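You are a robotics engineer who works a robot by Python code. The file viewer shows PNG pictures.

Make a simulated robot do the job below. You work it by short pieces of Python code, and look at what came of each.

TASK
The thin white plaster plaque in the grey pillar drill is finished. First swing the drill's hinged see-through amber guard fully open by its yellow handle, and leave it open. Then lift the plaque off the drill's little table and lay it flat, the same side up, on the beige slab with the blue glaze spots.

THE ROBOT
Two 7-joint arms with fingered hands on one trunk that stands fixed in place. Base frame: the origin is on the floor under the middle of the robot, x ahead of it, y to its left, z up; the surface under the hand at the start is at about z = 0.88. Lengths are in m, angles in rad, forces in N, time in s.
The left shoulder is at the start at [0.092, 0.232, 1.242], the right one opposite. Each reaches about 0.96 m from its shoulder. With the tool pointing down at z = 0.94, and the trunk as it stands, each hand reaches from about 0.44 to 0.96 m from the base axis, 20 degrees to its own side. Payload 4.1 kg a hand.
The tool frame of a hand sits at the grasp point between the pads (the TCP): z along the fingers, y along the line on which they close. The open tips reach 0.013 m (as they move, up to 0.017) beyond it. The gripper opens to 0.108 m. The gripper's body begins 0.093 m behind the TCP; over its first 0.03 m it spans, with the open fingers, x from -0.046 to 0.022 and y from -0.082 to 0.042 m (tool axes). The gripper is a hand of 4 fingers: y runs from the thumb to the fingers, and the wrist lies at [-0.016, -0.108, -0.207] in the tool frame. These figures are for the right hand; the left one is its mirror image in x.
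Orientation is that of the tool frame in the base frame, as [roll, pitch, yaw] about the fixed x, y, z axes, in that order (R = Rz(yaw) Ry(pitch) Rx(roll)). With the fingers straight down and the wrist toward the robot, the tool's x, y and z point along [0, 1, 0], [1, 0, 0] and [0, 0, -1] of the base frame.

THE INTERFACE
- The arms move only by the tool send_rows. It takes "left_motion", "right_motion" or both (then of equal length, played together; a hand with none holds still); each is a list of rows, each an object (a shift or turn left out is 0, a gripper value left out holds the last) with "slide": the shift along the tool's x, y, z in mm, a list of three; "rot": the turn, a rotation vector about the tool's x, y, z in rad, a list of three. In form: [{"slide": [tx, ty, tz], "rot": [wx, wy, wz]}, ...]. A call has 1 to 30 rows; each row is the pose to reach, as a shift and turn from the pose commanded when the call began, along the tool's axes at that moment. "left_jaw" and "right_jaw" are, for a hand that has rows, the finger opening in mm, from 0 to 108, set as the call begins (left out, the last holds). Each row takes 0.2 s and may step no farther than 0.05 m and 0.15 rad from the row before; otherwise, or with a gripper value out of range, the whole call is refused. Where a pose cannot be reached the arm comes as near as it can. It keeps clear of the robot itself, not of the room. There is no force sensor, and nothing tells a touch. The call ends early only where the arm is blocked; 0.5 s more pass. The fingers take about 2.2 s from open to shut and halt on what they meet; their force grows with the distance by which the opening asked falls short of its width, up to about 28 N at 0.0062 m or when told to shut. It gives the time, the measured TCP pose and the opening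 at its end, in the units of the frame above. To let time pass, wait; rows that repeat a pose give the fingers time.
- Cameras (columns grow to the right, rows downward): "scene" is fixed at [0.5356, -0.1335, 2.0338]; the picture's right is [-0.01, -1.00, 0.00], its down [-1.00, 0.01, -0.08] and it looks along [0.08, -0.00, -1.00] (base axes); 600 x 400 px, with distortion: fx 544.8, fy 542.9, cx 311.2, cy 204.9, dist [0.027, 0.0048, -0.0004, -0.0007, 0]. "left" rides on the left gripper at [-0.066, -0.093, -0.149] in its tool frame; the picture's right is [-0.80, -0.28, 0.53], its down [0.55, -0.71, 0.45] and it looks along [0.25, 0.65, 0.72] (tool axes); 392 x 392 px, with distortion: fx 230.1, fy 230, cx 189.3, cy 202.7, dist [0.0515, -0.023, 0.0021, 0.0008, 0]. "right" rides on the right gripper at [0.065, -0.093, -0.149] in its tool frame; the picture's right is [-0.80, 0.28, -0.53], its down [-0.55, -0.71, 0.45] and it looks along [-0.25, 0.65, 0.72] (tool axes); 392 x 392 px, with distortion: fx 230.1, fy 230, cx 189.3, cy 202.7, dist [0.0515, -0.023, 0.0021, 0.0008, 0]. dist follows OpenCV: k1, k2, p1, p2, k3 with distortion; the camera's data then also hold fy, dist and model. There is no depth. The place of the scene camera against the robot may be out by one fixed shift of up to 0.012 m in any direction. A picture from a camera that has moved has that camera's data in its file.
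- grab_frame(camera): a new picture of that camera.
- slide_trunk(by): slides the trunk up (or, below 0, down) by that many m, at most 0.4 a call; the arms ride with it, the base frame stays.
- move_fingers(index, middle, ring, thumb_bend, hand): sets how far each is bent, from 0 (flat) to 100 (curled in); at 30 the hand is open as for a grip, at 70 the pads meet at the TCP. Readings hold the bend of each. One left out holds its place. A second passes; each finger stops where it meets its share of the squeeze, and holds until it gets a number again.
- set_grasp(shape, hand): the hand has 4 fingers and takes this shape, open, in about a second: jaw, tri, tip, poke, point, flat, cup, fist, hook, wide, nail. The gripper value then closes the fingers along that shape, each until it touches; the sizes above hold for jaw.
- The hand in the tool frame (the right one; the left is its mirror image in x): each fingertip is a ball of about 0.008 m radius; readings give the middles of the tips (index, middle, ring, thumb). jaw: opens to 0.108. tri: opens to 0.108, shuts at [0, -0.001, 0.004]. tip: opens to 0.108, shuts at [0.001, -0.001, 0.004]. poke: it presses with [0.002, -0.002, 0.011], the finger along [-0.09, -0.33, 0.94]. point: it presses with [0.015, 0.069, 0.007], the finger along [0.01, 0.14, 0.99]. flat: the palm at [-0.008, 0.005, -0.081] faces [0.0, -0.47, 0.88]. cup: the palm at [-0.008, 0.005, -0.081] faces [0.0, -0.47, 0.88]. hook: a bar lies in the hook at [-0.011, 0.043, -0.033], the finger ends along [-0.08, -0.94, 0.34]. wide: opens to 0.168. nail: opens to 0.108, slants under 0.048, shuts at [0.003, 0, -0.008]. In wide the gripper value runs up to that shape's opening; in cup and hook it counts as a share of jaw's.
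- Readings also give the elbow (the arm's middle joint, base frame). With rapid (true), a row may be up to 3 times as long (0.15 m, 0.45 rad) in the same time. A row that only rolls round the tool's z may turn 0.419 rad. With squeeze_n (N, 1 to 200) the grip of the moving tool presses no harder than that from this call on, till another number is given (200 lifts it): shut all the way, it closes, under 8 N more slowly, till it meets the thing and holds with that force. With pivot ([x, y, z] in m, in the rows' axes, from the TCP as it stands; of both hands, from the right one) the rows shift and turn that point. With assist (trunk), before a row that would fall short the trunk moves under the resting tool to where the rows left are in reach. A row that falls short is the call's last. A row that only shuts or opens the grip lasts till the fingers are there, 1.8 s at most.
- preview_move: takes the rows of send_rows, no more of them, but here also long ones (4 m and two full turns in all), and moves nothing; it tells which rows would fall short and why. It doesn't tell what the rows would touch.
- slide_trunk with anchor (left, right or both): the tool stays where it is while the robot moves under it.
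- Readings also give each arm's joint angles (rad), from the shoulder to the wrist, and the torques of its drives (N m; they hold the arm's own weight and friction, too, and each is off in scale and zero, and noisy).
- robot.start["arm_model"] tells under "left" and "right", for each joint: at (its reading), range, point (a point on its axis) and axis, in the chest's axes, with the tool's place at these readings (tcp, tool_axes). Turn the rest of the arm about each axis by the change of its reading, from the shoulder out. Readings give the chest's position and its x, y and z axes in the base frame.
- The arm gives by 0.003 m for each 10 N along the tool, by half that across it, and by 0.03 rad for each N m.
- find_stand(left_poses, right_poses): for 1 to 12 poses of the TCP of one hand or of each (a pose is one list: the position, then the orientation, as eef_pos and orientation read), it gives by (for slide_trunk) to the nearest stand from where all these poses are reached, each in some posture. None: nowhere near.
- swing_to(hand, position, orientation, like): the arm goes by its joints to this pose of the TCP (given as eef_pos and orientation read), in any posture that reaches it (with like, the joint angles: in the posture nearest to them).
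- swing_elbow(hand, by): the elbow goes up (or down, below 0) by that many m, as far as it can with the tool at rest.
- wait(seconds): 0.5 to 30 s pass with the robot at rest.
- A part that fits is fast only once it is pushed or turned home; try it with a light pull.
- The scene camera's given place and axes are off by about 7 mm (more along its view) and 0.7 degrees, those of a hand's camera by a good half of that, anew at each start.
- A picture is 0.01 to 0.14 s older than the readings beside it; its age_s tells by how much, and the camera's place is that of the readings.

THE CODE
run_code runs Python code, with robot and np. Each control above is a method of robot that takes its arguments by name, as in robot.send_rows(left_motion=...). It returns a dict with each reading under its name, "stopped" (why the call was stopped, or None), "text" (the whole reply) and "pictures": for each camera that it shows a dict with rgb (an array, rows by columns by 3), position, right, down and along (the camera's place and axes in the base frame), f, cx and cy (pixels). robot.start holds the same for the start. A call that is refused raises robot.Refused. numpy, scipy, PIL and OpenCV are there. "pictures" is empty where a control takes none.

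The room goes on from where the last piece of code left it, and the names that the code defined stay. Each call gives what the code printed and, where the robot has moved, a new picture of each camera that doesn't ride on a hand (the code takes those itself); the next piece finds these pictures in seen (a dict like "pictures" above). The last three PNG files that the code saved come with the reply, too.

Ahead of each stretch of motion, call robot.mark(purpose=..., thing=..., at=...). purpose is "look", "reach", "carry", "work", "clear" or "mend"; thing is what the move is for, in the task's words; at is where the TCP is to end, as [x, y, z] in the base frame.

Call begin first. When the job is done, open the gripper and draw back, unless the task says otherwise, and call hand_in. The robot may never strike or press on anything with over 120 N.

Request:
begin()

```text
The code runs in /workdir/runs/start0.
clock: 0.0
left_eef_pos: [0.6617, 0.1298, 1.3543]
left_orientation: [-3.141, 0.0, 1.571]
left_finger_gap: 0.1076
left_shape: jaw
left_bend: [30.0, 30.0, 30.0, 30.0]
left_fingertips: [[-0.0087, 0.0605, 0.0042], [0.0097, 0.0607, 0.0037], [0.0276, 0.0624, 0.0002], [0.0067, -0.0612, 0.0024]]
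left_joint angles: [1.723, 0.894, -0.841, 1.73, 1.33, -1.829, 1.126]
left_joint torques: [23.0, 6.64, 9.02, -1.92, -1.55, 0.22, 0.22]
left_elbow: [0.4164, 0.3984, 1.3638]
right_eef_pos: [0.5106, -0.4102, 1.311]
right_orientation: [-3.141, 0.0, 1.57]
right_finger_gap: 0.108
right_shape: jaw
right_bend: [30.0, 30.0, 30.0, 30.0]
right_fingertips: [[0.0091, 0.0609, 0.0045], [-0.0099, 0.0624, 0.0047], [-0.0282, 0.062, 0.0003], [-0.0067, -0.0609, 0.0011]]
right_joint angles: [1.042, 1.682, -0.265, 2.126, 1.674, -1.621, 0.813]
right_joint torques: [12.64, 11.24, 7.62, -4.2, -1.48, 0.53, 0.08]
right_elbow: [0.1725, -0.5984, 1.3257]
trunk travel left (down, up): [-0.725, 0.215]
chest position: [0.0046, -0.0012, 1.2181]
chest axes: [[1.0, -0.0004, -0.0037], [0.0004, 1.0, 0.0012], [0.0037, -0.0012, 1.0]]
at 0 s; pictures: scene
```

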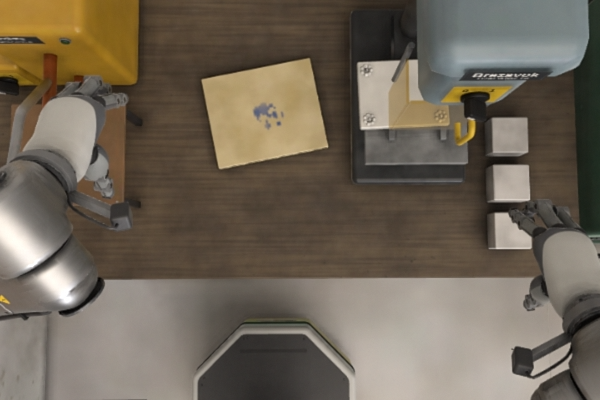

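```python
from PIL import Image
import json
print(robot.start.keys())
print(robot.start['arm_model'])
P={}
for c in ['scene','left','right']:
    r=robot.grab_frame(camera=c)
    p=r['pictures'][c]; P[c]=p
    print({k:v for k,v in p.items() if k!='rgb'})
    im=Image.fromarray(p['rgb'])
    im.resize((im.width*2,im.height*2),Image.LANCZOS).save(f'{c}0.png')
print(r['text'])
```

```text
dict_keys(['stopped', 'text', 'clock', 'left_eef_pos', 'left_orientation', 'left_finger_gap', 'left_shape', 'left_bend', 'left_fingertips', 'left_joint angles', 'left_joint torques', 'left_elbow', 'right_eef_pos', 'right_orientation', 'right_finger_gap', 'right_shape', 'right_bend', 'right_fingertips', 'right_joint angles', 'right_joint torques', 'right_elbow', 'trunk travel left (down, up)', 'chest position', 'chest axes', 'pictures', 'arm_model'])
{'left': {'at': [1.72229, 0.89326, -0.84107, 1.72892, 1.33029, -1.82928, 1.12504], 'range': [[-1.15192, 2.96706], [-0.40143, 2.56563], [-2.56563, 2.56563], [0.03491, 2.51327], [-2.86234, 2.86234], [-2.00713, 2.00713], [-3.00197, 3.00197]], 'point': [[0.0655, 0.1671, 0.0004], [0.0869, 0.2333, 0.0243], [0.1809, 0.2904, 0.0573], [0.41, 0.3984, 0.1503], [0.4557, 0.3179, 0.2101], [0.5421, 0.1504, 0.3485], [0.5755, 0.1504, 0.3048]], 'axis': [[0.0011, -0.9557, -0.2944], [-0.1545, -0.291, 0.9442], [-0.8185, -0.4975, -0.2873], [0.484, -0.3279, -0.8113], [-0.1766, 0.8715, -0.4575], [-0.7171, -0.4323, -0.5467], [-0.6067, 0.0012, 0.7949]], 'slides': [False, False, False, False, False, False, False], 'tcp': [0.6516, 0.1339, 0.1422], 'tool_axes': [[-0.0003, 1.0, -0.0017], [1.0, 0.0003, 0.0061], [0.0061, -0.0017, -1.0]]}, 'right': {'at': [1.04231, 1.68215, -0.26477, 2.12564, 1.67395, -1.62071, 0.81332], 'range': [[-1.15192, 2.96706], [-0.40143, 2.56563], [-2.56563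, 2.56563], [0.03491, 2.51327], [-2.86234, 2.86234], [-2.00713, 2.00713], [-3.00197, 3.00197]], 'point': [[0.0655, -0.1643, 0.0007], [0.0842, -0.2346, 0.0112], [0.1027, -0.3456, 0.0343], [0.1682, -0.5965, 0.1092], [0.2387, -0.5414, 0.1736], [0.392, -0.4231, 0.3046], [0.4254, -0.4232, 0.2609]], 'axis': [[-0.0011, -0.955, 0.2966], [-0.5012, -0.2561, -0.8266], [0.1612, -0.9661, 0.2016], [-0.6894, 0.0359, 0.7235], [0.5153, 0.7263, 0.455], [0.5774, -0.6865, 0.4419], [0.6068, -0.0013, -0.7949]], 'slides': [False, False, False, False, False, False, False], 'tcp': [0.5015, -0.4073, 0.0983], 'tool_axes': [[0.0001, 1.0, -0.0015], [1.0, -0.0001, 0.0062], [0.0062, -0.0015, -1.0]]}}
{'position': array([ 0.5356, -0.1335,  2.0338]), 'right': array([-0.0088, -1.    ,  0.    ]), 'down': array([-0.9967,  0.0088, -0.0813]), 'along': array([ 8.130e-02, -7.000e-04, -9.967e-01]), 'f': 544.8, 'cx': 311.2, 'cy': 204.9, 'fy': 542.9, 'dist': array([ 0.027 ,  0.0048, -0.0004, -0.0007,  0.    ]), 'model': 'radial', 'age_s': 0.058}
{'position': array([0.5684, 0.0663, 1.5056]), 'right': array([-0.2844, -0.7974, -0.5323]), 'down': array([-0.7057,  0.55  , -0.4467]), 'along': array([ 0.649 ,  0.2486, -0.7191]), 'f': 230.1, 'cx': 189.3, 'cy': 202.7, 'fy': 230.0, 'dist': array([ 0.0515, -0.023 ,  0.0021,  0.0008,  0.    ]), 'model': 'radial', 'age_s': 0.038}
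{'position': array([ 0.4185, -0.3435,  1.4615]), 'right': array([ 0.2825, -0.7987,  0.5314]), 'down': array([-0.707 , -0.5477, -0.4474]), 'along': array([ 0.6483, -0.2493, -0.7194]), 'f': 230.1, 'cx': 189.3, 'cy': 202.7, 'fy': 230.0, 'dist': array([ 0.0515, -0.023 ,  0.0021,  0.0008,  0.    ]), 'model': 'radial', 'age_s': 0.044}
taken
at 0 s; pictures: scene0.png, left0.png, right0.png
```

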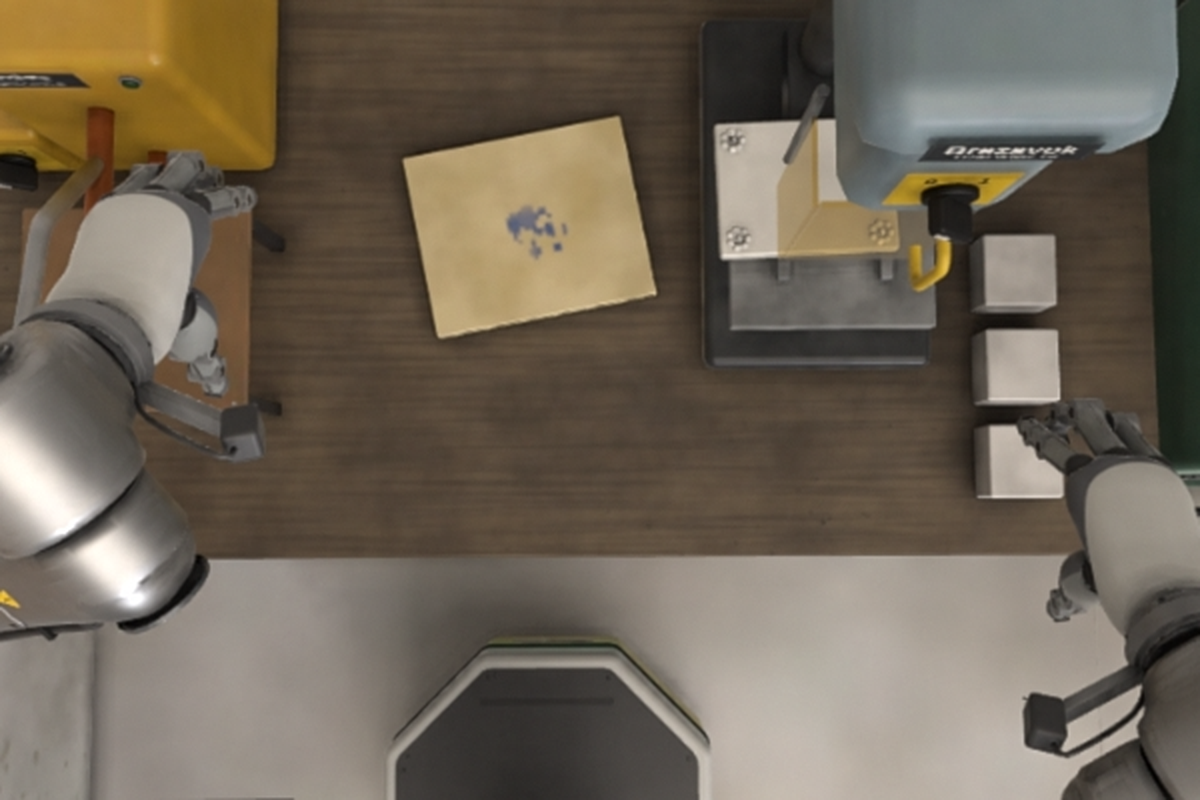

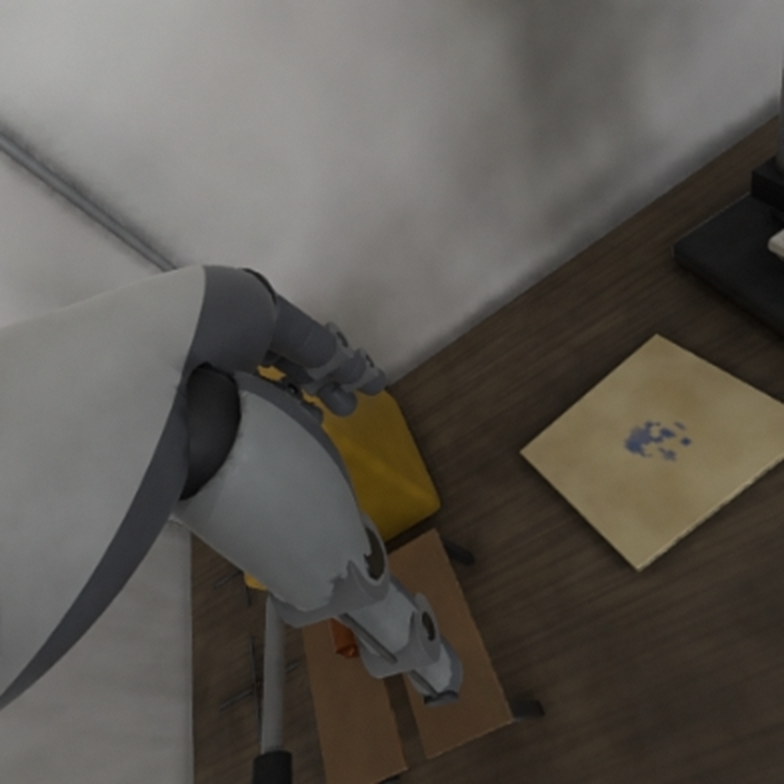

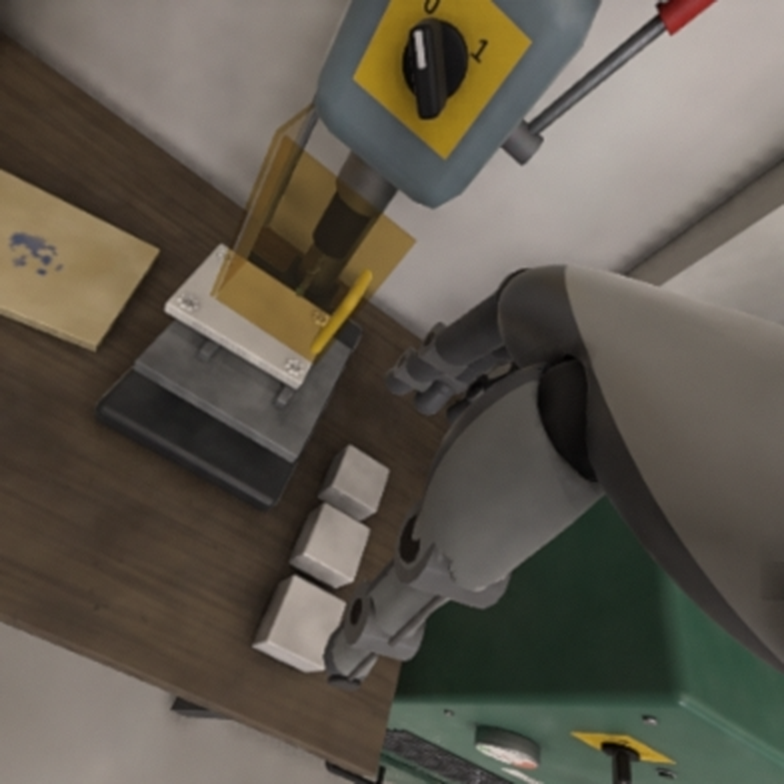

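```python
import cv2
def crop(p,box,s,name,grid=10):
    from PIL import ImageDraw
    im=Image.fromarray(p['rgb']).crop(box)
    im=im.resize((im.width*s,im.height*s),Image.BICUBIC)
    d=ImageDraw.Draw(im)
    if grid:
        for x in range((box[0]//grid+1)*grid,box[2],grid):
            X=(x-box[0]+0.5)*s; d.line([(X,0),(X,6)],fill=(0,255,0)); d.text((X+2,6),str(x),fill=(0,255,0))
        for y in range((box[1]//grid+1)*grid,box[3],grid):
            Y=(y-box[1]+0.5)*s; d.line([(0,Y),(6,Y)],fill=(0,255,0)); d.text((8,Y-4),str(y),fill=(0,255,0))
    im.save(name)
crop(P['scene'],(340,0,540,200),5,'a.png')
crop(P['right'],(40,30,240,260),5,'b.png')
crop(P['left'],(250,60,392,300),4,'c.png')
```

```text
at 0 s; pictures: a.png, b.png, c.png
```

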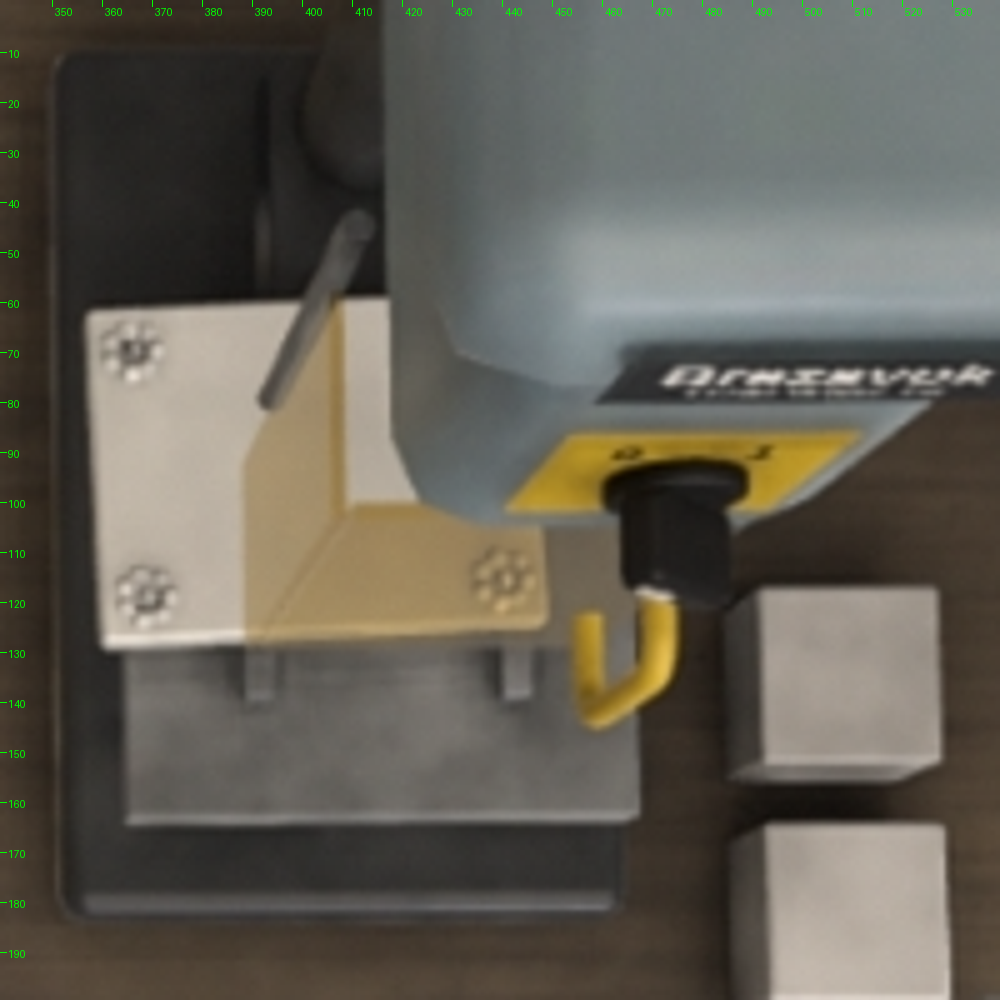

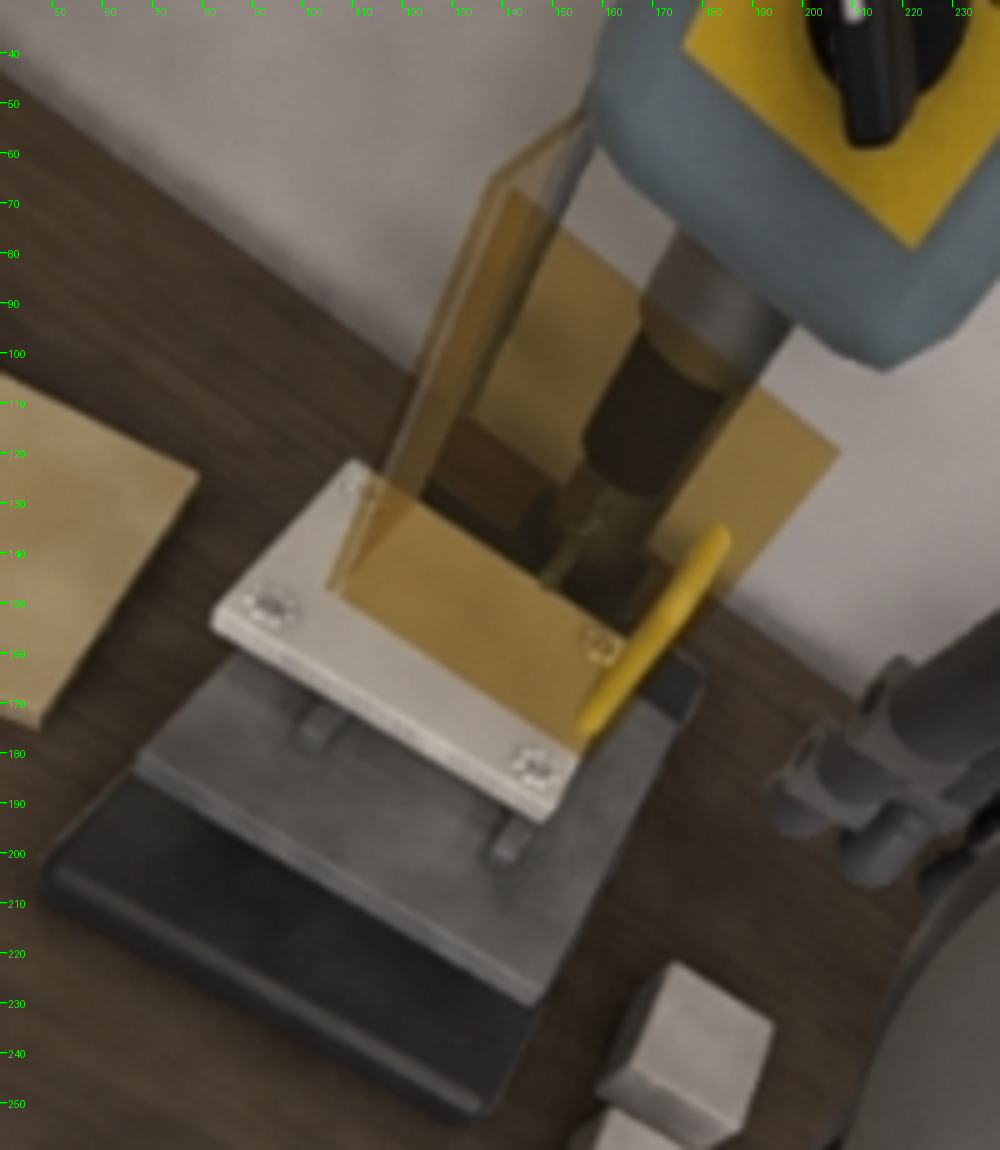

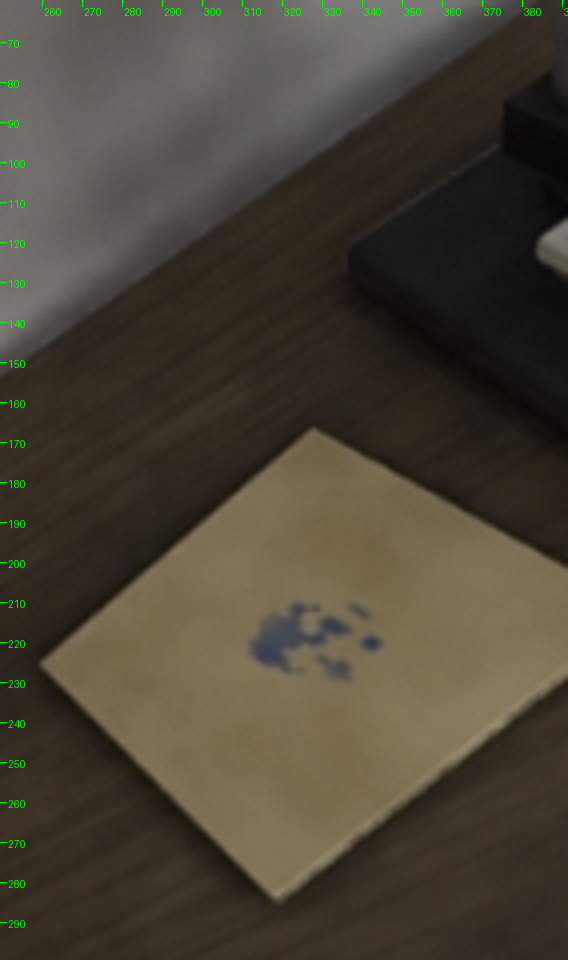

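```python
from scipy.spatial.transform import Rotation as Rot
np.set_printoptions(precision=4,suppress=True)
def Kof(p): return np.array([[p['f'],0,p['cx']],[0,p['fy'],p['cy']],[0,0,1.]])
def Rof(p):
    M=np.array([p['right'],p['down'],p['along']],float)
    u,s,vt=np.linalg.svd(M); return u@vt
def ray(p,uv):
    n=cv2.undistortPoints(np.array([[uv]],float),Kof(p),np.array(p['dist'],float))[0,0]
    d=Rof(p).T@np.array([n[0],n[1],1.]); return np.array(p['position'],float),d/np.linalg.norm(d)
def proj(p,X):
    X=np.atleast_2d(np.array(X,float)); Xc=(X-p['position'])@Rof(p).T
    uv,_=cv2.projectPoints(Xc,np.zeros(3),np.zeros(3),Kof(p),np.array(p['dist'],float)); return uv[:,0]
def tri(*obs):
    A=np.zeros((3,3));b=np.zeros(3);rs=[]
    for p,uv in obs:
        o,d=ray(p,uv);M=np.eye(3)-np.outer(d,d);A+=M;b+=M@o;rs.append((o,M))
    X=np.linalg.solve(A,b); return X,[round(float(np.linalg.norm(M@(X-o))),4) for o,M in rs]
def onz(p,uv,z):
    o,d=ray(p,uv); return o+d*(z-o[2])/d[2]
S,Rr,L=P['scene'],P['right'],P['left']
pts={
'ros_BL':((366,69.5),(110.5,126)),
'ros_FL':((368.5,118.5),(93,151)),
'ros_FR':((440,115.5),(146,183)),
'pl_BL':((356.5,61.5),(109.5,121)),
'pl_FL':((359.8,127),(81.5,151.5)),
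'pl_FR':((448.5,123),(149,191)),
'tab_FL':((364.5,163.5),(66.5,181)),
'tab_FR':((467,162),(146,228.5)),
'bar1':((391,139),(102,177.5)),
'bar2':((442.5,138.5),(140,200.5)),
'h_top':((471,131),(183,136.5)),
'h_bot':((458,142.5),(157,174.5)),
'guard_TL':((408,101),(138,65)),
'guard_BL':((389,128),(105,147)),
'slab_BR':((309.5,58),(79,124)),
'slab_FR':((328,146.5),(47,173)),
'cube1_BL':((492,117),(174,222)),
'cube1_BR':((527,117),(194,235)),
}
for k,(a,b) in pts.items(): print(k,*tri((S,a),(Rr,b)))
for k,a,b in [('slabBR',(309.5,58),(327.5,166.5)),('slabBL',(201.5,79),(259.5,225)),('slabFL',(219,168),(318.5,283)),('spot',(278.5,123),(342,220))]:
    print(k,*tri((S,a),(L,b)))
```

```text
ros_BL [ 0.8677 -0.2335  1.0364] [0.0063, 0.0063]
ros_FL [ 0.7783 -0.2402  1.0258] [0.0036, 0.0036]
ros_FR [ 0.7832 -0.3746  1.0286] [0.0023, 0.0023]
pl_BL [ 0.8878 -0.2191  1.0275] [0.0037, 0.0037]
pl_FL [ 0.7627 -0.2238  1.022 ] [0.004, 0.004]
pl_FR [ 0.7692 -0.3906  1.0267] [0.0023, 0.0023]
tab_FL [ 0.6985 -0.2357  0.9907] [0.0028, 0.0028]
tab_FR [ 0.7011 -0.4337  0.9876] [0.0027, 0.0027]
bar1 [ 0.7441 -0.2864  1.0049] [0.0018, 0.0018]
bar2 [ 0.7439 -0.3844  1.0087] [0.0009, 0.0009]
h_top [ 0.7046 -0.3667  1.2559] [0.0007, 0.0007]
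h_bot [ 0.7073 -0.3735  1.155 ] [0.0009, 0.0009]
guard_TL [ 0.7411 -0.2674  1.2799] [0.0045, 0.0045]
guard_BL [ 0.7439 -0.268   1.0981] [0.0033, 0.0033]
slab_BR [ 0.9417 -0.1299  0.8963] [0.0045, 0.0045]
slab_FR [ 0.7506 -0.1679  0.8892] [0.0043, 0.0043]
cube1_BL [ 0.8052 -0.5083  0.9246] [0.0006, 0.0006]
cube1_BR [ 0.8042 -0.5809  0.9253] [0.0005, 0.0005]
slabBR [ 0.9501 -0.1332  0.882 ] [0.0005, 0.0005]
slabBL [0.9138 0.1063 0.8583] [0.0022, 0.0022]
slabFL [0.7128 0.0659 0.849 ] [0.0027, 0.0027]
spot [ 0.808  -0.0659  0.8719] [0.0016, 0.0016]
at 0 s; pictures: none, as the robot has not moved
```

```python
def crop(p,box,s,name,grid=10,gain=1.0,gamma=1.0,marks=None,lines=None):
    from PIL import ImageDraw
    a=p['rgb'].astype(float)/255
    a=np.clip((a*gain)**gamma,0,1)
    im=Image.fromarray((a*255).astype(np.uint8)).crop(box)
    im=im.resize((im.width*s,im.height*s),Image.BICUBIC)
    d=ImageDraw.Draw(im)
    if grid:
        for x in range((box[0]//grid+1)*grid,box[2],grid):
            X=(x-box[0]+0.5)*s; d.line([(X,0),(X,6)],fill=(0,255,0)); d.text((X+2,6),str(x),fill=(0,255,0))
        for y in range((box[1]//grid+1)*grid,box[3],grid):
            Y=(y-box[1]+0.5)*s; d.line([(0,Y),(6,Y)],fill=(0,255,0)); d.text((8,Y-4),str(y),fill=(0,255,0))
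    f=lambda uv:((uv[0]-box[0]+0.5)*s,(uv[1]-box[1]+0.5)*s)
    if marks is not None:
        for uv in proj(p,marks):
            X,Y=f(uv); d.ellipse([X-3,Y-3,X+3,Y+3],outline=(255,0,0))
    if lines is not None:
        for ln in lines:
            d.line([f(uv) for uv in proj(p,ln)],fill=(0,255,255))
    im.save(name)
crop(Rr,(70,100,190,220),9,'a.png',gamma=0.7)
crop(Rr,(110,0,360,130),5,'b.png',gamma=0.7)
crop(S,(190,0,480,200),4,'c.png',gamma=0.6)
```

```text
at 0 s; pictures: a.png, b.png, c.png
```

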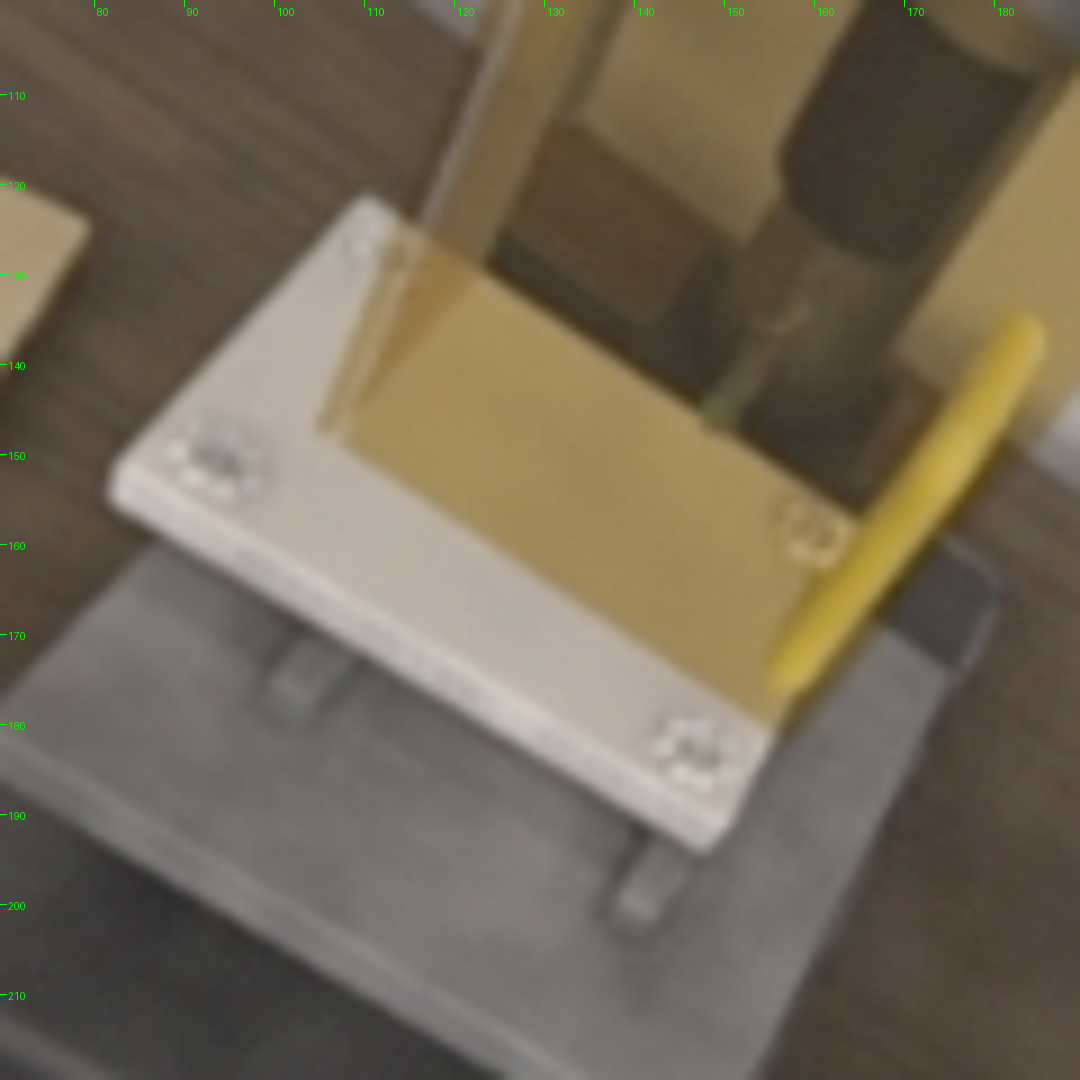

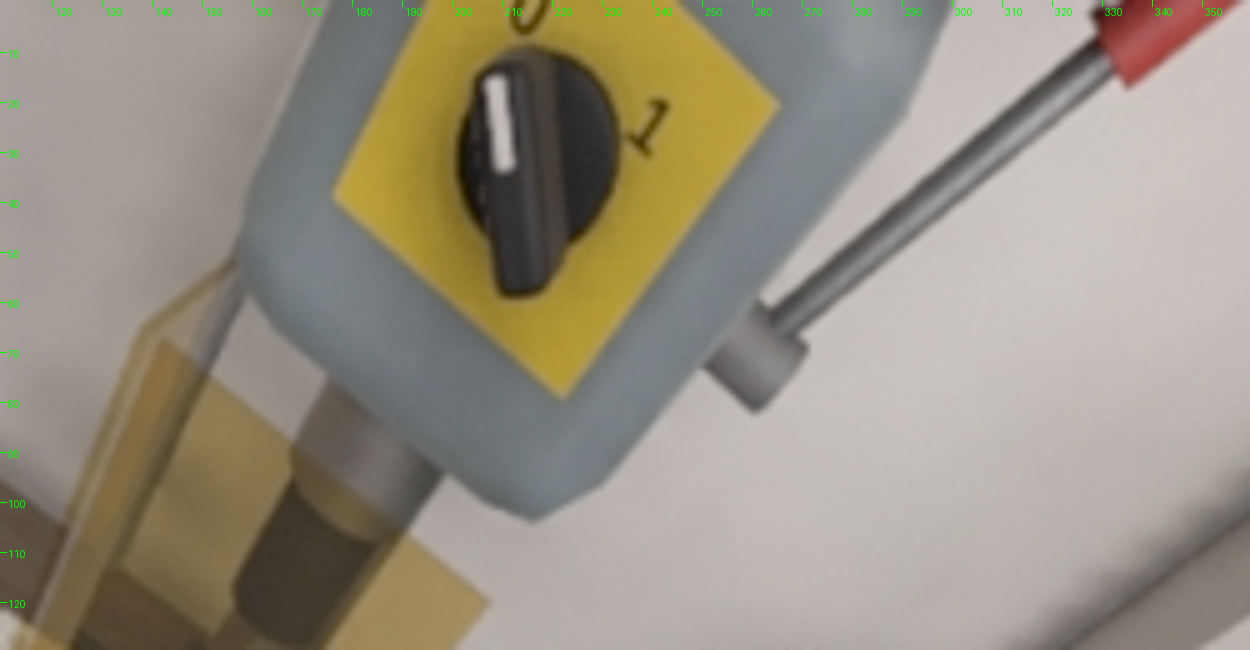

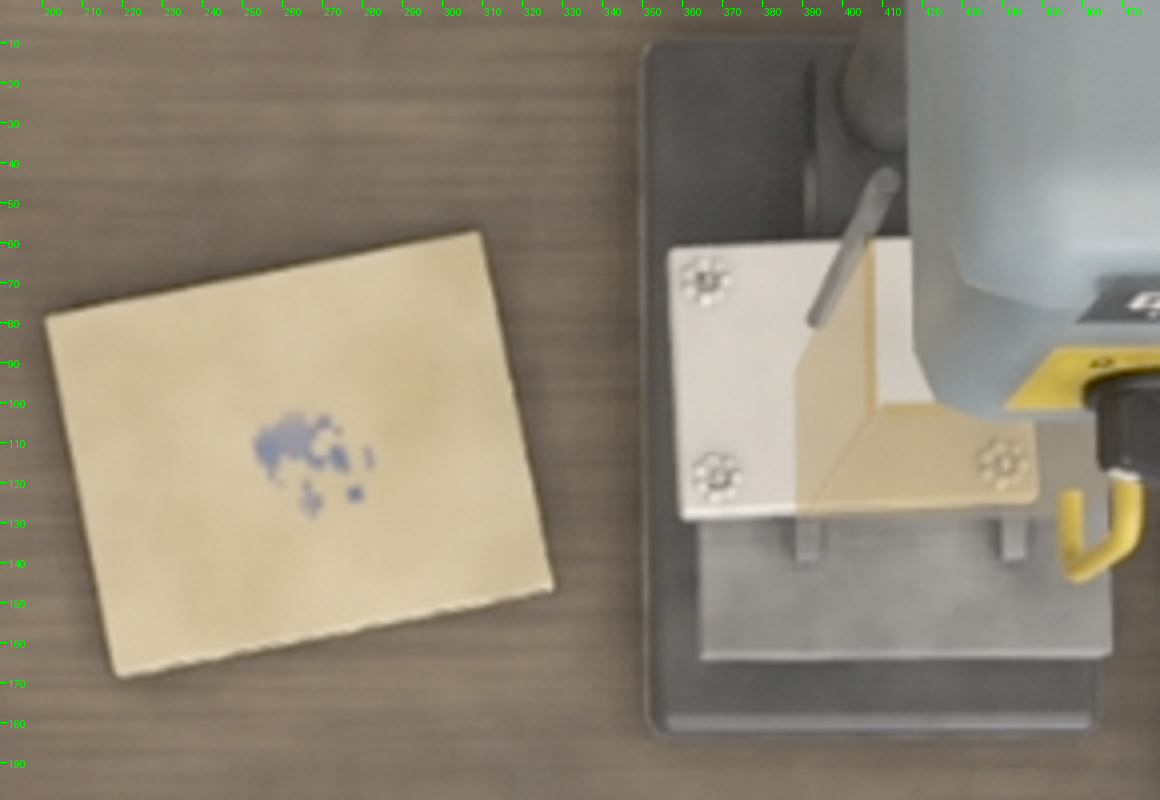

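```python
from scipy.optimize import least_squares
PIC={'S0':('scene',S),'R0':('right',Rr),'L0':('left',L)}
OBS={}
def add(name,pic,uv): OBS.setdefault(name,{})[pic]=uv
for k,(a,b) in pts.items():
    if k in('ros_BL',): b=(110,126.8)
    add(k,'S0',a); add(k,'R0',b)
OBS['pl_BL']={'S0':(356.6,61.5),'R0':(110.2,120.7),'L0':(383.5,120)}
OBS['pl_FL']={'S0':(359.6,127),'R0':(82.3,151)}
OBS['pl_FR']={'S0':(448.8,123),'R0':(150.5,190.5)}
OBS['ros_FL']['R0']=(93.5,151.2); OBS['ros_FR']['R0']=(146.5,183)
add('slab_BR','L0',(327.8,166.3))
for k,a,b in [('slab_BL',(200.8,78.6),(259.5,225)),('slab_FL',(218,167.3),(318.3,282.5)),('spot',(278.3,122.7),(342,220))]:
    add(k,'S0',a); add(k,'L0',b)
OBS['slab_BR']['S0']=(309.3,57.3); OBS['slab_FR']['S0']=(327.8,145.5); OBS['slab_FR']['R0']=(45.5,171)
add('sw_BL','S0',(440.3,101.5)); add('sw_BL','R0',(175.7,38.5))
add('sw_TR','S0',(513,85.5)); add('sw_TR','R0',(265.5,20))
del OBS['guard_TL'],OBS['guard_BL']
add('guard_TL','S0',(409,100.5)); add('guard_TL','R0',(141.5,67))
add('guard_BL','S0',(392,128)); add('guard_BL','R0',(107.5,148.5))
SAMEZ=[['ros_BL','ros_FL','ros_FR'],['pl_BL','pl_FL','pl_FR'],['tab_FL','tab_FR'],['bar1','bar2'],['slab_BR','slab_FR','slab_BL','slab_FL','spot'],['cube1_BL','cube1_BR']]
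SAMEXY=[['h_top','h_bot'],['guard_TL','guard_BL']]
CORR={c:np.zeros(6) for c in['scene','left','right']}
def corrected(cam,p,c=None):
    c=CORR[cam] if c is None else c
    R0=Rof(p); q=dict(p)
    q['position']=np.array(p['position'])+R0.T@c[:3]
    R1=Rot.from_rotvec(c[3:]).as_matrix()@R0
    q['right'],q['down'],q['along']=R1
    return q
def C(name): return corrected(*PIC[name])
def fproj(q,X):
    Xc=np.array([q['right'],q['down'],q['along']])@(X-q['position'])
    x,y=Xc[0]/Xc[2],Xc[1]/Xc[2];k1,k2,p1,p2,k3=q['dist'];r2=x*x+y*y;f=1+k1*r2+k2*r2*r2
    return np.array([q['f']*(x*f+2*p1*x*y+p2*(r2+2*x*x))+q['cx'],q['fy']*(y*f+p1*(r2+2*y*y)+2*p2*x*y)+q['cy']])
KNOWN={}
PT={}
def BA(verbose=True):
    names=[n for n in OBS if len(OBS[n])>=2 or n in KNOWN]
    cams=['scene','left','right']
    x0=[CORR[c] for c in cams]+[KNOWN[n][0] if n in KNOWN else tri(*[(C(k),uv) for k,uv in OBS[n].items()])[0] for n in names]
    x0=np.concatenate(x0)
    def res(x,det=False):
        cc={c:x[6*i:6*i+6] for i,c in enumerate(cams)}
        X={n:x[18+3*i:21+3*i] for i,n in enumerate(names)}
        Q={k:corrected(c,p,cc[c]) for k,(c,p) in PIC.items()}
        r=[cc['scene']/np.array([.006,.006,.009,.008,.008,.008]),cc['left']/np.array([.0025,.0025,.003,.005,.005,.005]),cc['right']/np.array([.0025,.0025,.003,.005,.005,.005])]
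        D={}
        for n in names:
            for k,uv in OBS[n].items():
                e=fproj(Q[k],X[n])-uv; r.append(e/0.6); D.setdefault(n,{})[k]=np.round(e,1).tolist()
            if n in KNOWN: r.append((X[n]-KNOWN[n][0])/KNOWN[n][1])
        for g in SAMEZ:
            z=np.array([X[n][2] for n in g if n in X]); r.append((z-z.mean())/0.0005)
        for g in SAMEXY:
            z=np.array([X[n][:2] for n in g if n in X]); r.append(((z-z.mean(0))/0.0007).ravel())
        if det: return cc,X,D
        return np.concatenate(r)
    s=least_squares(res,x0,loss='soft_l1',f_scale=1.5,x_scale=0.01)
    cc,X,D=res(s.x,True); CORR.update(cc); PT.update(X)
    if verbose:
        for c in cams: print(c,cc[c])
        for n in names: print(n,X[n],D[n])
BA()
Sc,Rc=C('S0'),C('R0')
for z in (1.10,1.12,1.28,1.30,1.32): print(z,onz(Sc,(392.8,80),z),onz(Sc,(411,44),z))
```

```text
scene [-0.0017  0.0022 -0.0035  0.0057  0.0025  0.0073]
left [ 0.0003 -0.0005 -0.0001 -0.0007 -0.0019  0.0008]
right [-0.0003 -0.0001  0.0004 -0.0025  0.0046 -0.0141]
ros_BL [ 0.8629 -0.2298  1.0396] {'S0': [-1.5, 0.1], 'R0': [1.6, 0.6]}
ros_FL [ 0.7698 -0.2371  1.0394] {'S0': [0.3, 0.2], 'R0': [-0.1, -0.5]}
ros_FR [ 0.7753 -0.3693  1.0395] {'S0': [0.1, 0.0], 'R0': [-0.1, -0.0]}
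pl_BL [ 0.8789 -0.216   1.0389] {'S0': [0.4, -0.1], 'R0': [-0.6, 0.1], 'L0': [-0.1, -0.1]}
pl_FL [ 0.754  -0.2208  1.0387] {'S0': [0.4, 0.1], 'R0': [-0.2, -0.5]}
pl_FR [ 0.7618 -0.3856  1.0389] {'S0': [0.2, -0.3], 'R0': [-0.5, 0.3]}
tab_FL [ 0.6915 -0.232   1.0041] {'S0': [0.0, -0.2], 'R0': [-0.2, 0.2]}
tab_FR [ 0.6928 -0.4262  1.0041] {'S0': [-0.6, 0.3], 'R0': [1.3, -0.1]}
bar1 [ 0.7356 -0.2817  1.0191] {'S0': [0.5, -0.1], 'R0': [-0.5, -0.2]}
bar2 [ 0.7365 -0.3782  1.0191] {'S0': [0.2, -0.2], 'R0': [-0.3, 0.1]}
h_top [ 0.6997 -0.3657  1.2596] {'S0': [3.3, -0.5], 'R0': [-0.4, 0.3]}
h_bot [ 0.7    -0.3676  1.1641] {'S0': [-0.1, 0.4], 'R0': [-0.8, -0.8]}
slab_BR [ 0.9321 -0.1264  0.9118] {'S0': [0.1, -0.0], 'R0': [-0.1, -0.3], 'L0': [0.1, 0.1]}
slab_FR [ 0.7426 -0.1623  0.9119] {'S0': [-1.1, 0.3], 'R0': [1.1, 0.2]}
cube1_BL [ 0.7974 -0.4999  0.9346] {'S0': [-0.1, -0.1], 'R0': [0.1, 0.1]}
cube1_BR [ 0.7967 -0.5714  0.9345] {'S0': [0.1, 0.1], 'R0': [-0.1, -0.2]}
slab_BL [0.8863 0.1023 0.9118] {'S0': [-0.1, -0.1], 'L0': [0.2, -0.0]}
slab_FL [0.6976 0.0635 0.9118] {'S0': [0.2, -0.0], 'L0': [-0.2, 0.1]}
spot [ 0.7917 -0.0606  0.9118] {'S0': [-0.2, 0.1], 'L0': [0.1, -0.2]}
sw_BL [ 0.7187 -0.2959  1.3473] {'S0': [-0.5, 0.1], 'R0': [0.5, 0.1]}
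sw_TR [ 0.719  -0.364   1.4155] {'S0': [-0.4, 0.0], 'R0': [0.3, 0.1]}
guard_TL [ 0.7378 -0.2688  1.2828] {'S0': [0.4, 0.1], 'R0': [-0.1, -0.0]}
guard_BL [ 0.7375 -0.2693  1.1069] {'S0': [-0.4, -0.1], 'R0': [0.0, -0.0]}
1.1 [ 0.8242 -0.2733  1.1   ] [ 0.8886 -0.306   1.1   ]
1.12 [ 0.818  -0.2703  1.12  ] [ 0.8811 -0.3023  1.12  ]
1.28 [ 0.7683 -0.2461  1.28  ] [ 0.8204 -0.2725  1.28  ]
1.3 [ 0.7621 -0.2431  1.3   ] [ 0.8128 -0.2688  1.3   ]
1.32 [ 0.7559 -0.2401  1.32  ] [ 0.8052 -0.2651  1.32  ]
at 0 s; pictures: none, as the robot has not moved
```

```python
AM=robot.start['arm_model']
def chestT(r):
    A=np.array(r['chest axes'],float); return np.array(r['chest position'],float),A.T
def fk(hand,q,st=None):
    m=AM[hand]; c,Rch=chestT(st or robot.start)
    R=np.eye(3); t=np.zeros(3); ptsj=[]
    for i in range(7):
        a=np.array(m['axis'][i],float);a/=np.linalg.norm(a); p=np.array(m['point'][i])
        ptsj.append(c+Rch@(R@p+t))
        Ri=Rot.from_rotvec(a*(q[i]-m['at'][i])).as_matrix()
        t=R@(p-Ri@p)+t; R=R@Ri
    return c+Rch@(R@np.array(m['tcp'])+t),Rch@R@np.array(m['tool_axes']).T,np.array(ptsj)
print(fk('right',robot.start['right_joint angles']))
def ik(hand,p,R,q0,st=None):
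    rg=np.array(AM[hand]['range'])
    def f(q):
        P_,R_,_=fk(hand,q,st)
        return np.r_[(P_-p)*100,Rot.from_matrix(R.T@R_).as_rotvec()*30,(q-q0)*0.05]
    s=least_squares(f,np.clip(q0,rg[:,0]+1e-3,rg[:,1]-1e-3),bounds=(rg[:,0],rg[:,1]))
    return s.x,np.linalg.norm(s.fun[:6])
def Rshake(psi,pitch=0):
    psi=np.radians(psi); z=np.array([np.cos(psi),np.sin(psi),0]); x=np.array([0,0,1.]); y=np.cross(z,x)
    return np.array([x,y,z]).T
HINGE=np.array([0.818,-0.270]); H0=np.array([0.700,-0.367])
def hpos(th):
    a=-np.radians(th); c,s=np.cos(a),np.sin(a)
    return HINGE+np.array([[c,-s],[s,c]])@(H0-HINGE)
q=np.array(robot.start['right_joint angles'])
for th,psi in [(0,45),(20,32),(40,18),(60,4),(80,-10),(90,-17),(100,-24),(110,-32),(120,-42),(135,-55)]:
    q,e=ik('right',np.r_[hpos(th),1.22],Rshake(psi),q)
    J=fk('right',q)[2]
    print(th,psi,hpos(th),q,round(e,3),J[3],J[5])
o,d=ray(C('R0'),(148.7,146)); print('bit tip',o+d*(0.818-o[0])/d[0])
for n,uv,x in [('chuck bot',(165,121),0.818),('head bot',(190,86),0.725),('hub end',(266,75),0.80),('hub end',(266,75),0.85),('guard TR',(207.5,120),0.738),('h top',(183,137),0.70),('h bot',(157,174.5),0.70)]:
    o,d=ray(C('R0'),uv); print(n,o+d*(x-o[0])/d[0])
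```

```text
(array([ 0.5062, -0.4088,  1.3137]), array([[ 0.0001,  1.    ,  0.0017],
       [ 1.    , -0.0001, -0.0008],
       [-0.0008,  0.0017, -1.    ]]), array([[ 0.07  , -0.1655,  1.2184],
       [ 0.0887, -0.2358,  1.2287],
       [ 0.1073, -0.3469,  1.2516],
       [ 0.173 , -0.5979,  1.3259],
       [ 0.2438, -0.5429,  1.39  ],
       [ 0.3977, -0.4247,  1.5205],
       [ 0.4309, -0.4248,  1.4767]]))
0 45 [ 0.7   -0.367] [ 0.481   0.4178  0.2898  2.1039  0.5169 -1.058   1.5797] 0.0 [ 0.2822 -0.3851  0.9289] [ 0.4771 -0.4368  1.2038]
20 32 [ 0.6739 -0.3208] [ 0.501   0.183   0.1649  2.245   0.0027 -1.1839  1.6876] 0.0 [ 0.2906 -0.2948  0.9043] [ 0.4411 -0.3387  1.2038]
40 18 [ 0.6653 -0.2685] [ 0.5354 -0.0428 -0.0114  2.201  -0.5548 -1.2016  1.7995] 0.0 [ 0.2922 -0.2018  0.9023] [ 0.435  -0.2295  1.2038]
60 4 [ 0.675  -0.2163] [ 0.5872 -0.1588 -0.1531  1.9869 -1.0402 -1.2399  2.0668] 0.0 [ 0.2971 -0.1507  0.9156] [ 0.461  -0.1228  1.2038]
80 -10 [ 0.702  -0.1706] [ 0.7218 -0.2041 -0.2019  1.6601 -1.3517 -1.4087  2.3499] 0.0 [ 0.3271 -0.1232  0.9485] [ 0.517  -0.0281  1.2038]
90 -17 [ 0.721 -0.152] [ 0.8207 -0.2215 -0.1853  1.4567 -1.4469 -1.512   2.4791] 0.0 [ 0.3479 -0.1096  0.9745] [0.5547 0.012  1.2038]
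100 -24 [ 0.743  -0.1369] [ 0.9417 -0.2311 -0.149   1.2201 -1.5025 -1.6227  2.6129] 0.0 [ 0.371  -0.0969  1.0083] [0.5979 0.0461 1.2038]
110 -32 [ 0.7672 -0.1259] [ 1.1041 -0.2318 -0.0904  0.9089 -1.5174 -1.7517  2.7801] 0.0 [ 0.397  -0.0832  1.0573] [0.649  0.0755 1.2038]
120 -42 [ 0.793  -0.1193] [ 1.337  -0.2451  0.1118  0.4713 -1.5727 -1.86    3.002 ] 0.91 [ 0.4187 -0.0609  1.1328] [0.7022 0.0952 1.2063]
135 -55 [ 0.8328 -0.118 ] [ 1.4226 -0.2093  0.1755  0.3259 -1.5773 -1.9344  3.002 ] 7.278 [ 0.4294 -0.0655  1.1641] [0.7216 0.083  1.216 ]
bit tip [ 0.818  -0.3279  1.1003]
chuck bot [ 0.818  -0.3293  1.1796]
head bot [ 0.725  -0.3361  1.3122]
hub end [ 0.8    -0.416   1.3598]
hub end [ 0.85   -0.4255  1.3466]
guard TR [ 0.738  -0.3832  1.2828]
h top [ 0.7    -0.3664  1.2594]
h bot [ 0.7    -0.3696  1.1634]
at 0 s; pictures: none, as the robot has not moved
```

```python
from scipy.spatial.transform import Slerp
def pose_of(r,h): return np.array(r[h+'_eef_pos'],float),Rot.from_euler('xyz',r[h+'_orientation']).as_matrix()
CMD={h:pose_of(robot.start,h) for h in('left','right')}
def rows_for(h,poses):
    p0,R0=CMD[h]
    return [{'slide':(R0.T@(p-p0)*1000).tolist(),'rot':Rot.from_matrix(R0.T@R).as_rotvec().tolist()} for p,R in poses]
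def path(h,wps,v=0.03,w=0.11,n=None,start=None,smooth=True):
    """poses through way points, eased; v,w = largest step per row"""
    W=[start or CMD[h]]+list(wps)
    seg=[max(np.linalg.norm(b[0]-a[0])/v,Rot.from_matrix(a[1].T@b[1]).magnitude()/w,1e-3) for a,b in zip(W,W[1:])]
    T=np.r_[0,np.cumsum(seg)]
    n=n or max(2,int(np.ceil(T[-1]*1.25)))
    u=np.arange(1,n+1)/n; a=0.2
    s=np.where(u<a,u*u/(2*a),np.where(u>1-a,1-a-(1-u)**2/(2*a),u-a/2))/(1-a)
    t=np.clip(s*T[-1],0,T[-1])
    Rs=Slerp(T,Rot.from_matrix([x[1] for x in W]))(t).as_matrix()
    Pp=np.array([x[0] for x in W])
    if smooth and len(W)>2:
        from scipy.interpolate import PchipInterpolator
        Ps=PchipInterpolator(T,Pp)(t)
    else: Ps=np.array([np.interp(t,T,Pp[:,i]) for i in range(3)]).T
    return list(zip(Ps,Rs))
LAST={}
def report(r,h):
    p,R=pose_of(r,h)
    print('t',r['clock'],'stopped',r['stopped'],'pos',p,'err mm',(p-CMD[h][0])*1000,'rot err',Rot.from_matrix(R@CMD[h][1].T).as_rotvec(),'gap',r[h+'_finger_gap'])
    print(' q',r[h+'_joint angles'],'tau',r[h+'_joint torques'],'elbow',r[h+'_elbow'],'chest',r['chest position'])
    print(' bend',r[h+'_bend'],'tips',r[h+'_fingertips'])
def send(h,poses,**kw):
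    r=robot.send_rows(**{h+'_motion':rows_for(h,poses)},**kw)
    CMD[h]=poses[-1]; LAST['r']=r
    report(r,h)
    if r['stopped']: print(r['text'])
    return r
def prev(h,poses):
    r=robot.preview_move(**{h+'_motion':rows_for(h,poses)}); print(r['text']); return r
def snap(cam,name):
    p=robot.grab_frame(camera=cam)['pictures'][cam]; PIC[name]=(cam,p); return p
Rg=Rshake(38)
pre=np.r_[H0,1.22]-0.065*Rg[:,2]
ps=path('right',[(pre,Rg)])
print(len(ps),pre)
prev('right',ps)
allp=[(pre,Rg),(np.r_[H0,1.22],Rg)]+[(np.r_[hpos(th),1.22],Rshake(38-th*0.62)) for th in range(10,121,10)]
prev('right',allp)
```

```text
21 [ 0.6488 -0.407   1.22  ]
every row is in reach
right fingertips at the last pose, as now bent (base frame): [[0.689, -0.451, 1.231], [0.689, -0.452, 1.212], [0.686, -0.455, 1.194], [0.612, -0.356, 1.214]]
every row is in reach
right fingertips at the last pose, as now bent (base frame): [[0.759, -0.169, 1.23], [0.758, -0.17, 1.211], [0.755, -0.168, 1.193], [0.83, -0.07, 1.214]]
at 0 s; pictures: scene
```

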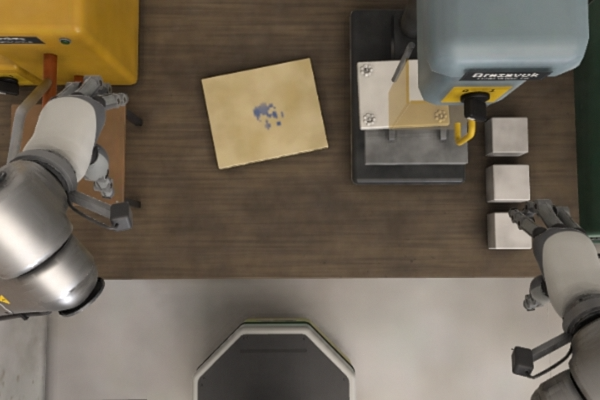

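```python
robot.mark(purpose='reach',thing="the guard's yellow handle",at=[0.70,-0.367,1.22])
r=send('right',ps,right_jaw=40)
p=snap('right','R1'); s=snap('scene','S1')
crop(C('R1'),(0,0,392,392),3,'a.png',grid=20,gamma=0.8,marks=[PT[k] for k in PT])
crop(C('S1'),(340,0,600,300),4,'b.png',gamma=0.8)
```

```text
t 5.6 stopped None pos [ 0.6482 -0.4059  1.221 ] err mm [-0.5793  1.118   1.    ] rot err [-0.0009 -0.0015  0.0022] gap 0.0379
 q [0.298, 0.604, 0.239, 2.248, 0.396, -1.0, 1.871] tau [15.2, 13.29, 4.39, 4.41, -1.05, 1.06, 0.01] elbow [0.2134, -0.4566, 0.9323] chest [0.0045, -0.0006, 1.2197]
 bend [55.0, 55.0, 55.0, 56.0] tips [[0.0087, 0.0275, 0.0052], [-0.0097, 0.0265, 0.0042], [-0.027, 0.0275, -0.0004], [-0.0017, -0.0275, 0.0031]]
at 6 s; pictures: scene, a.png, b.png
```

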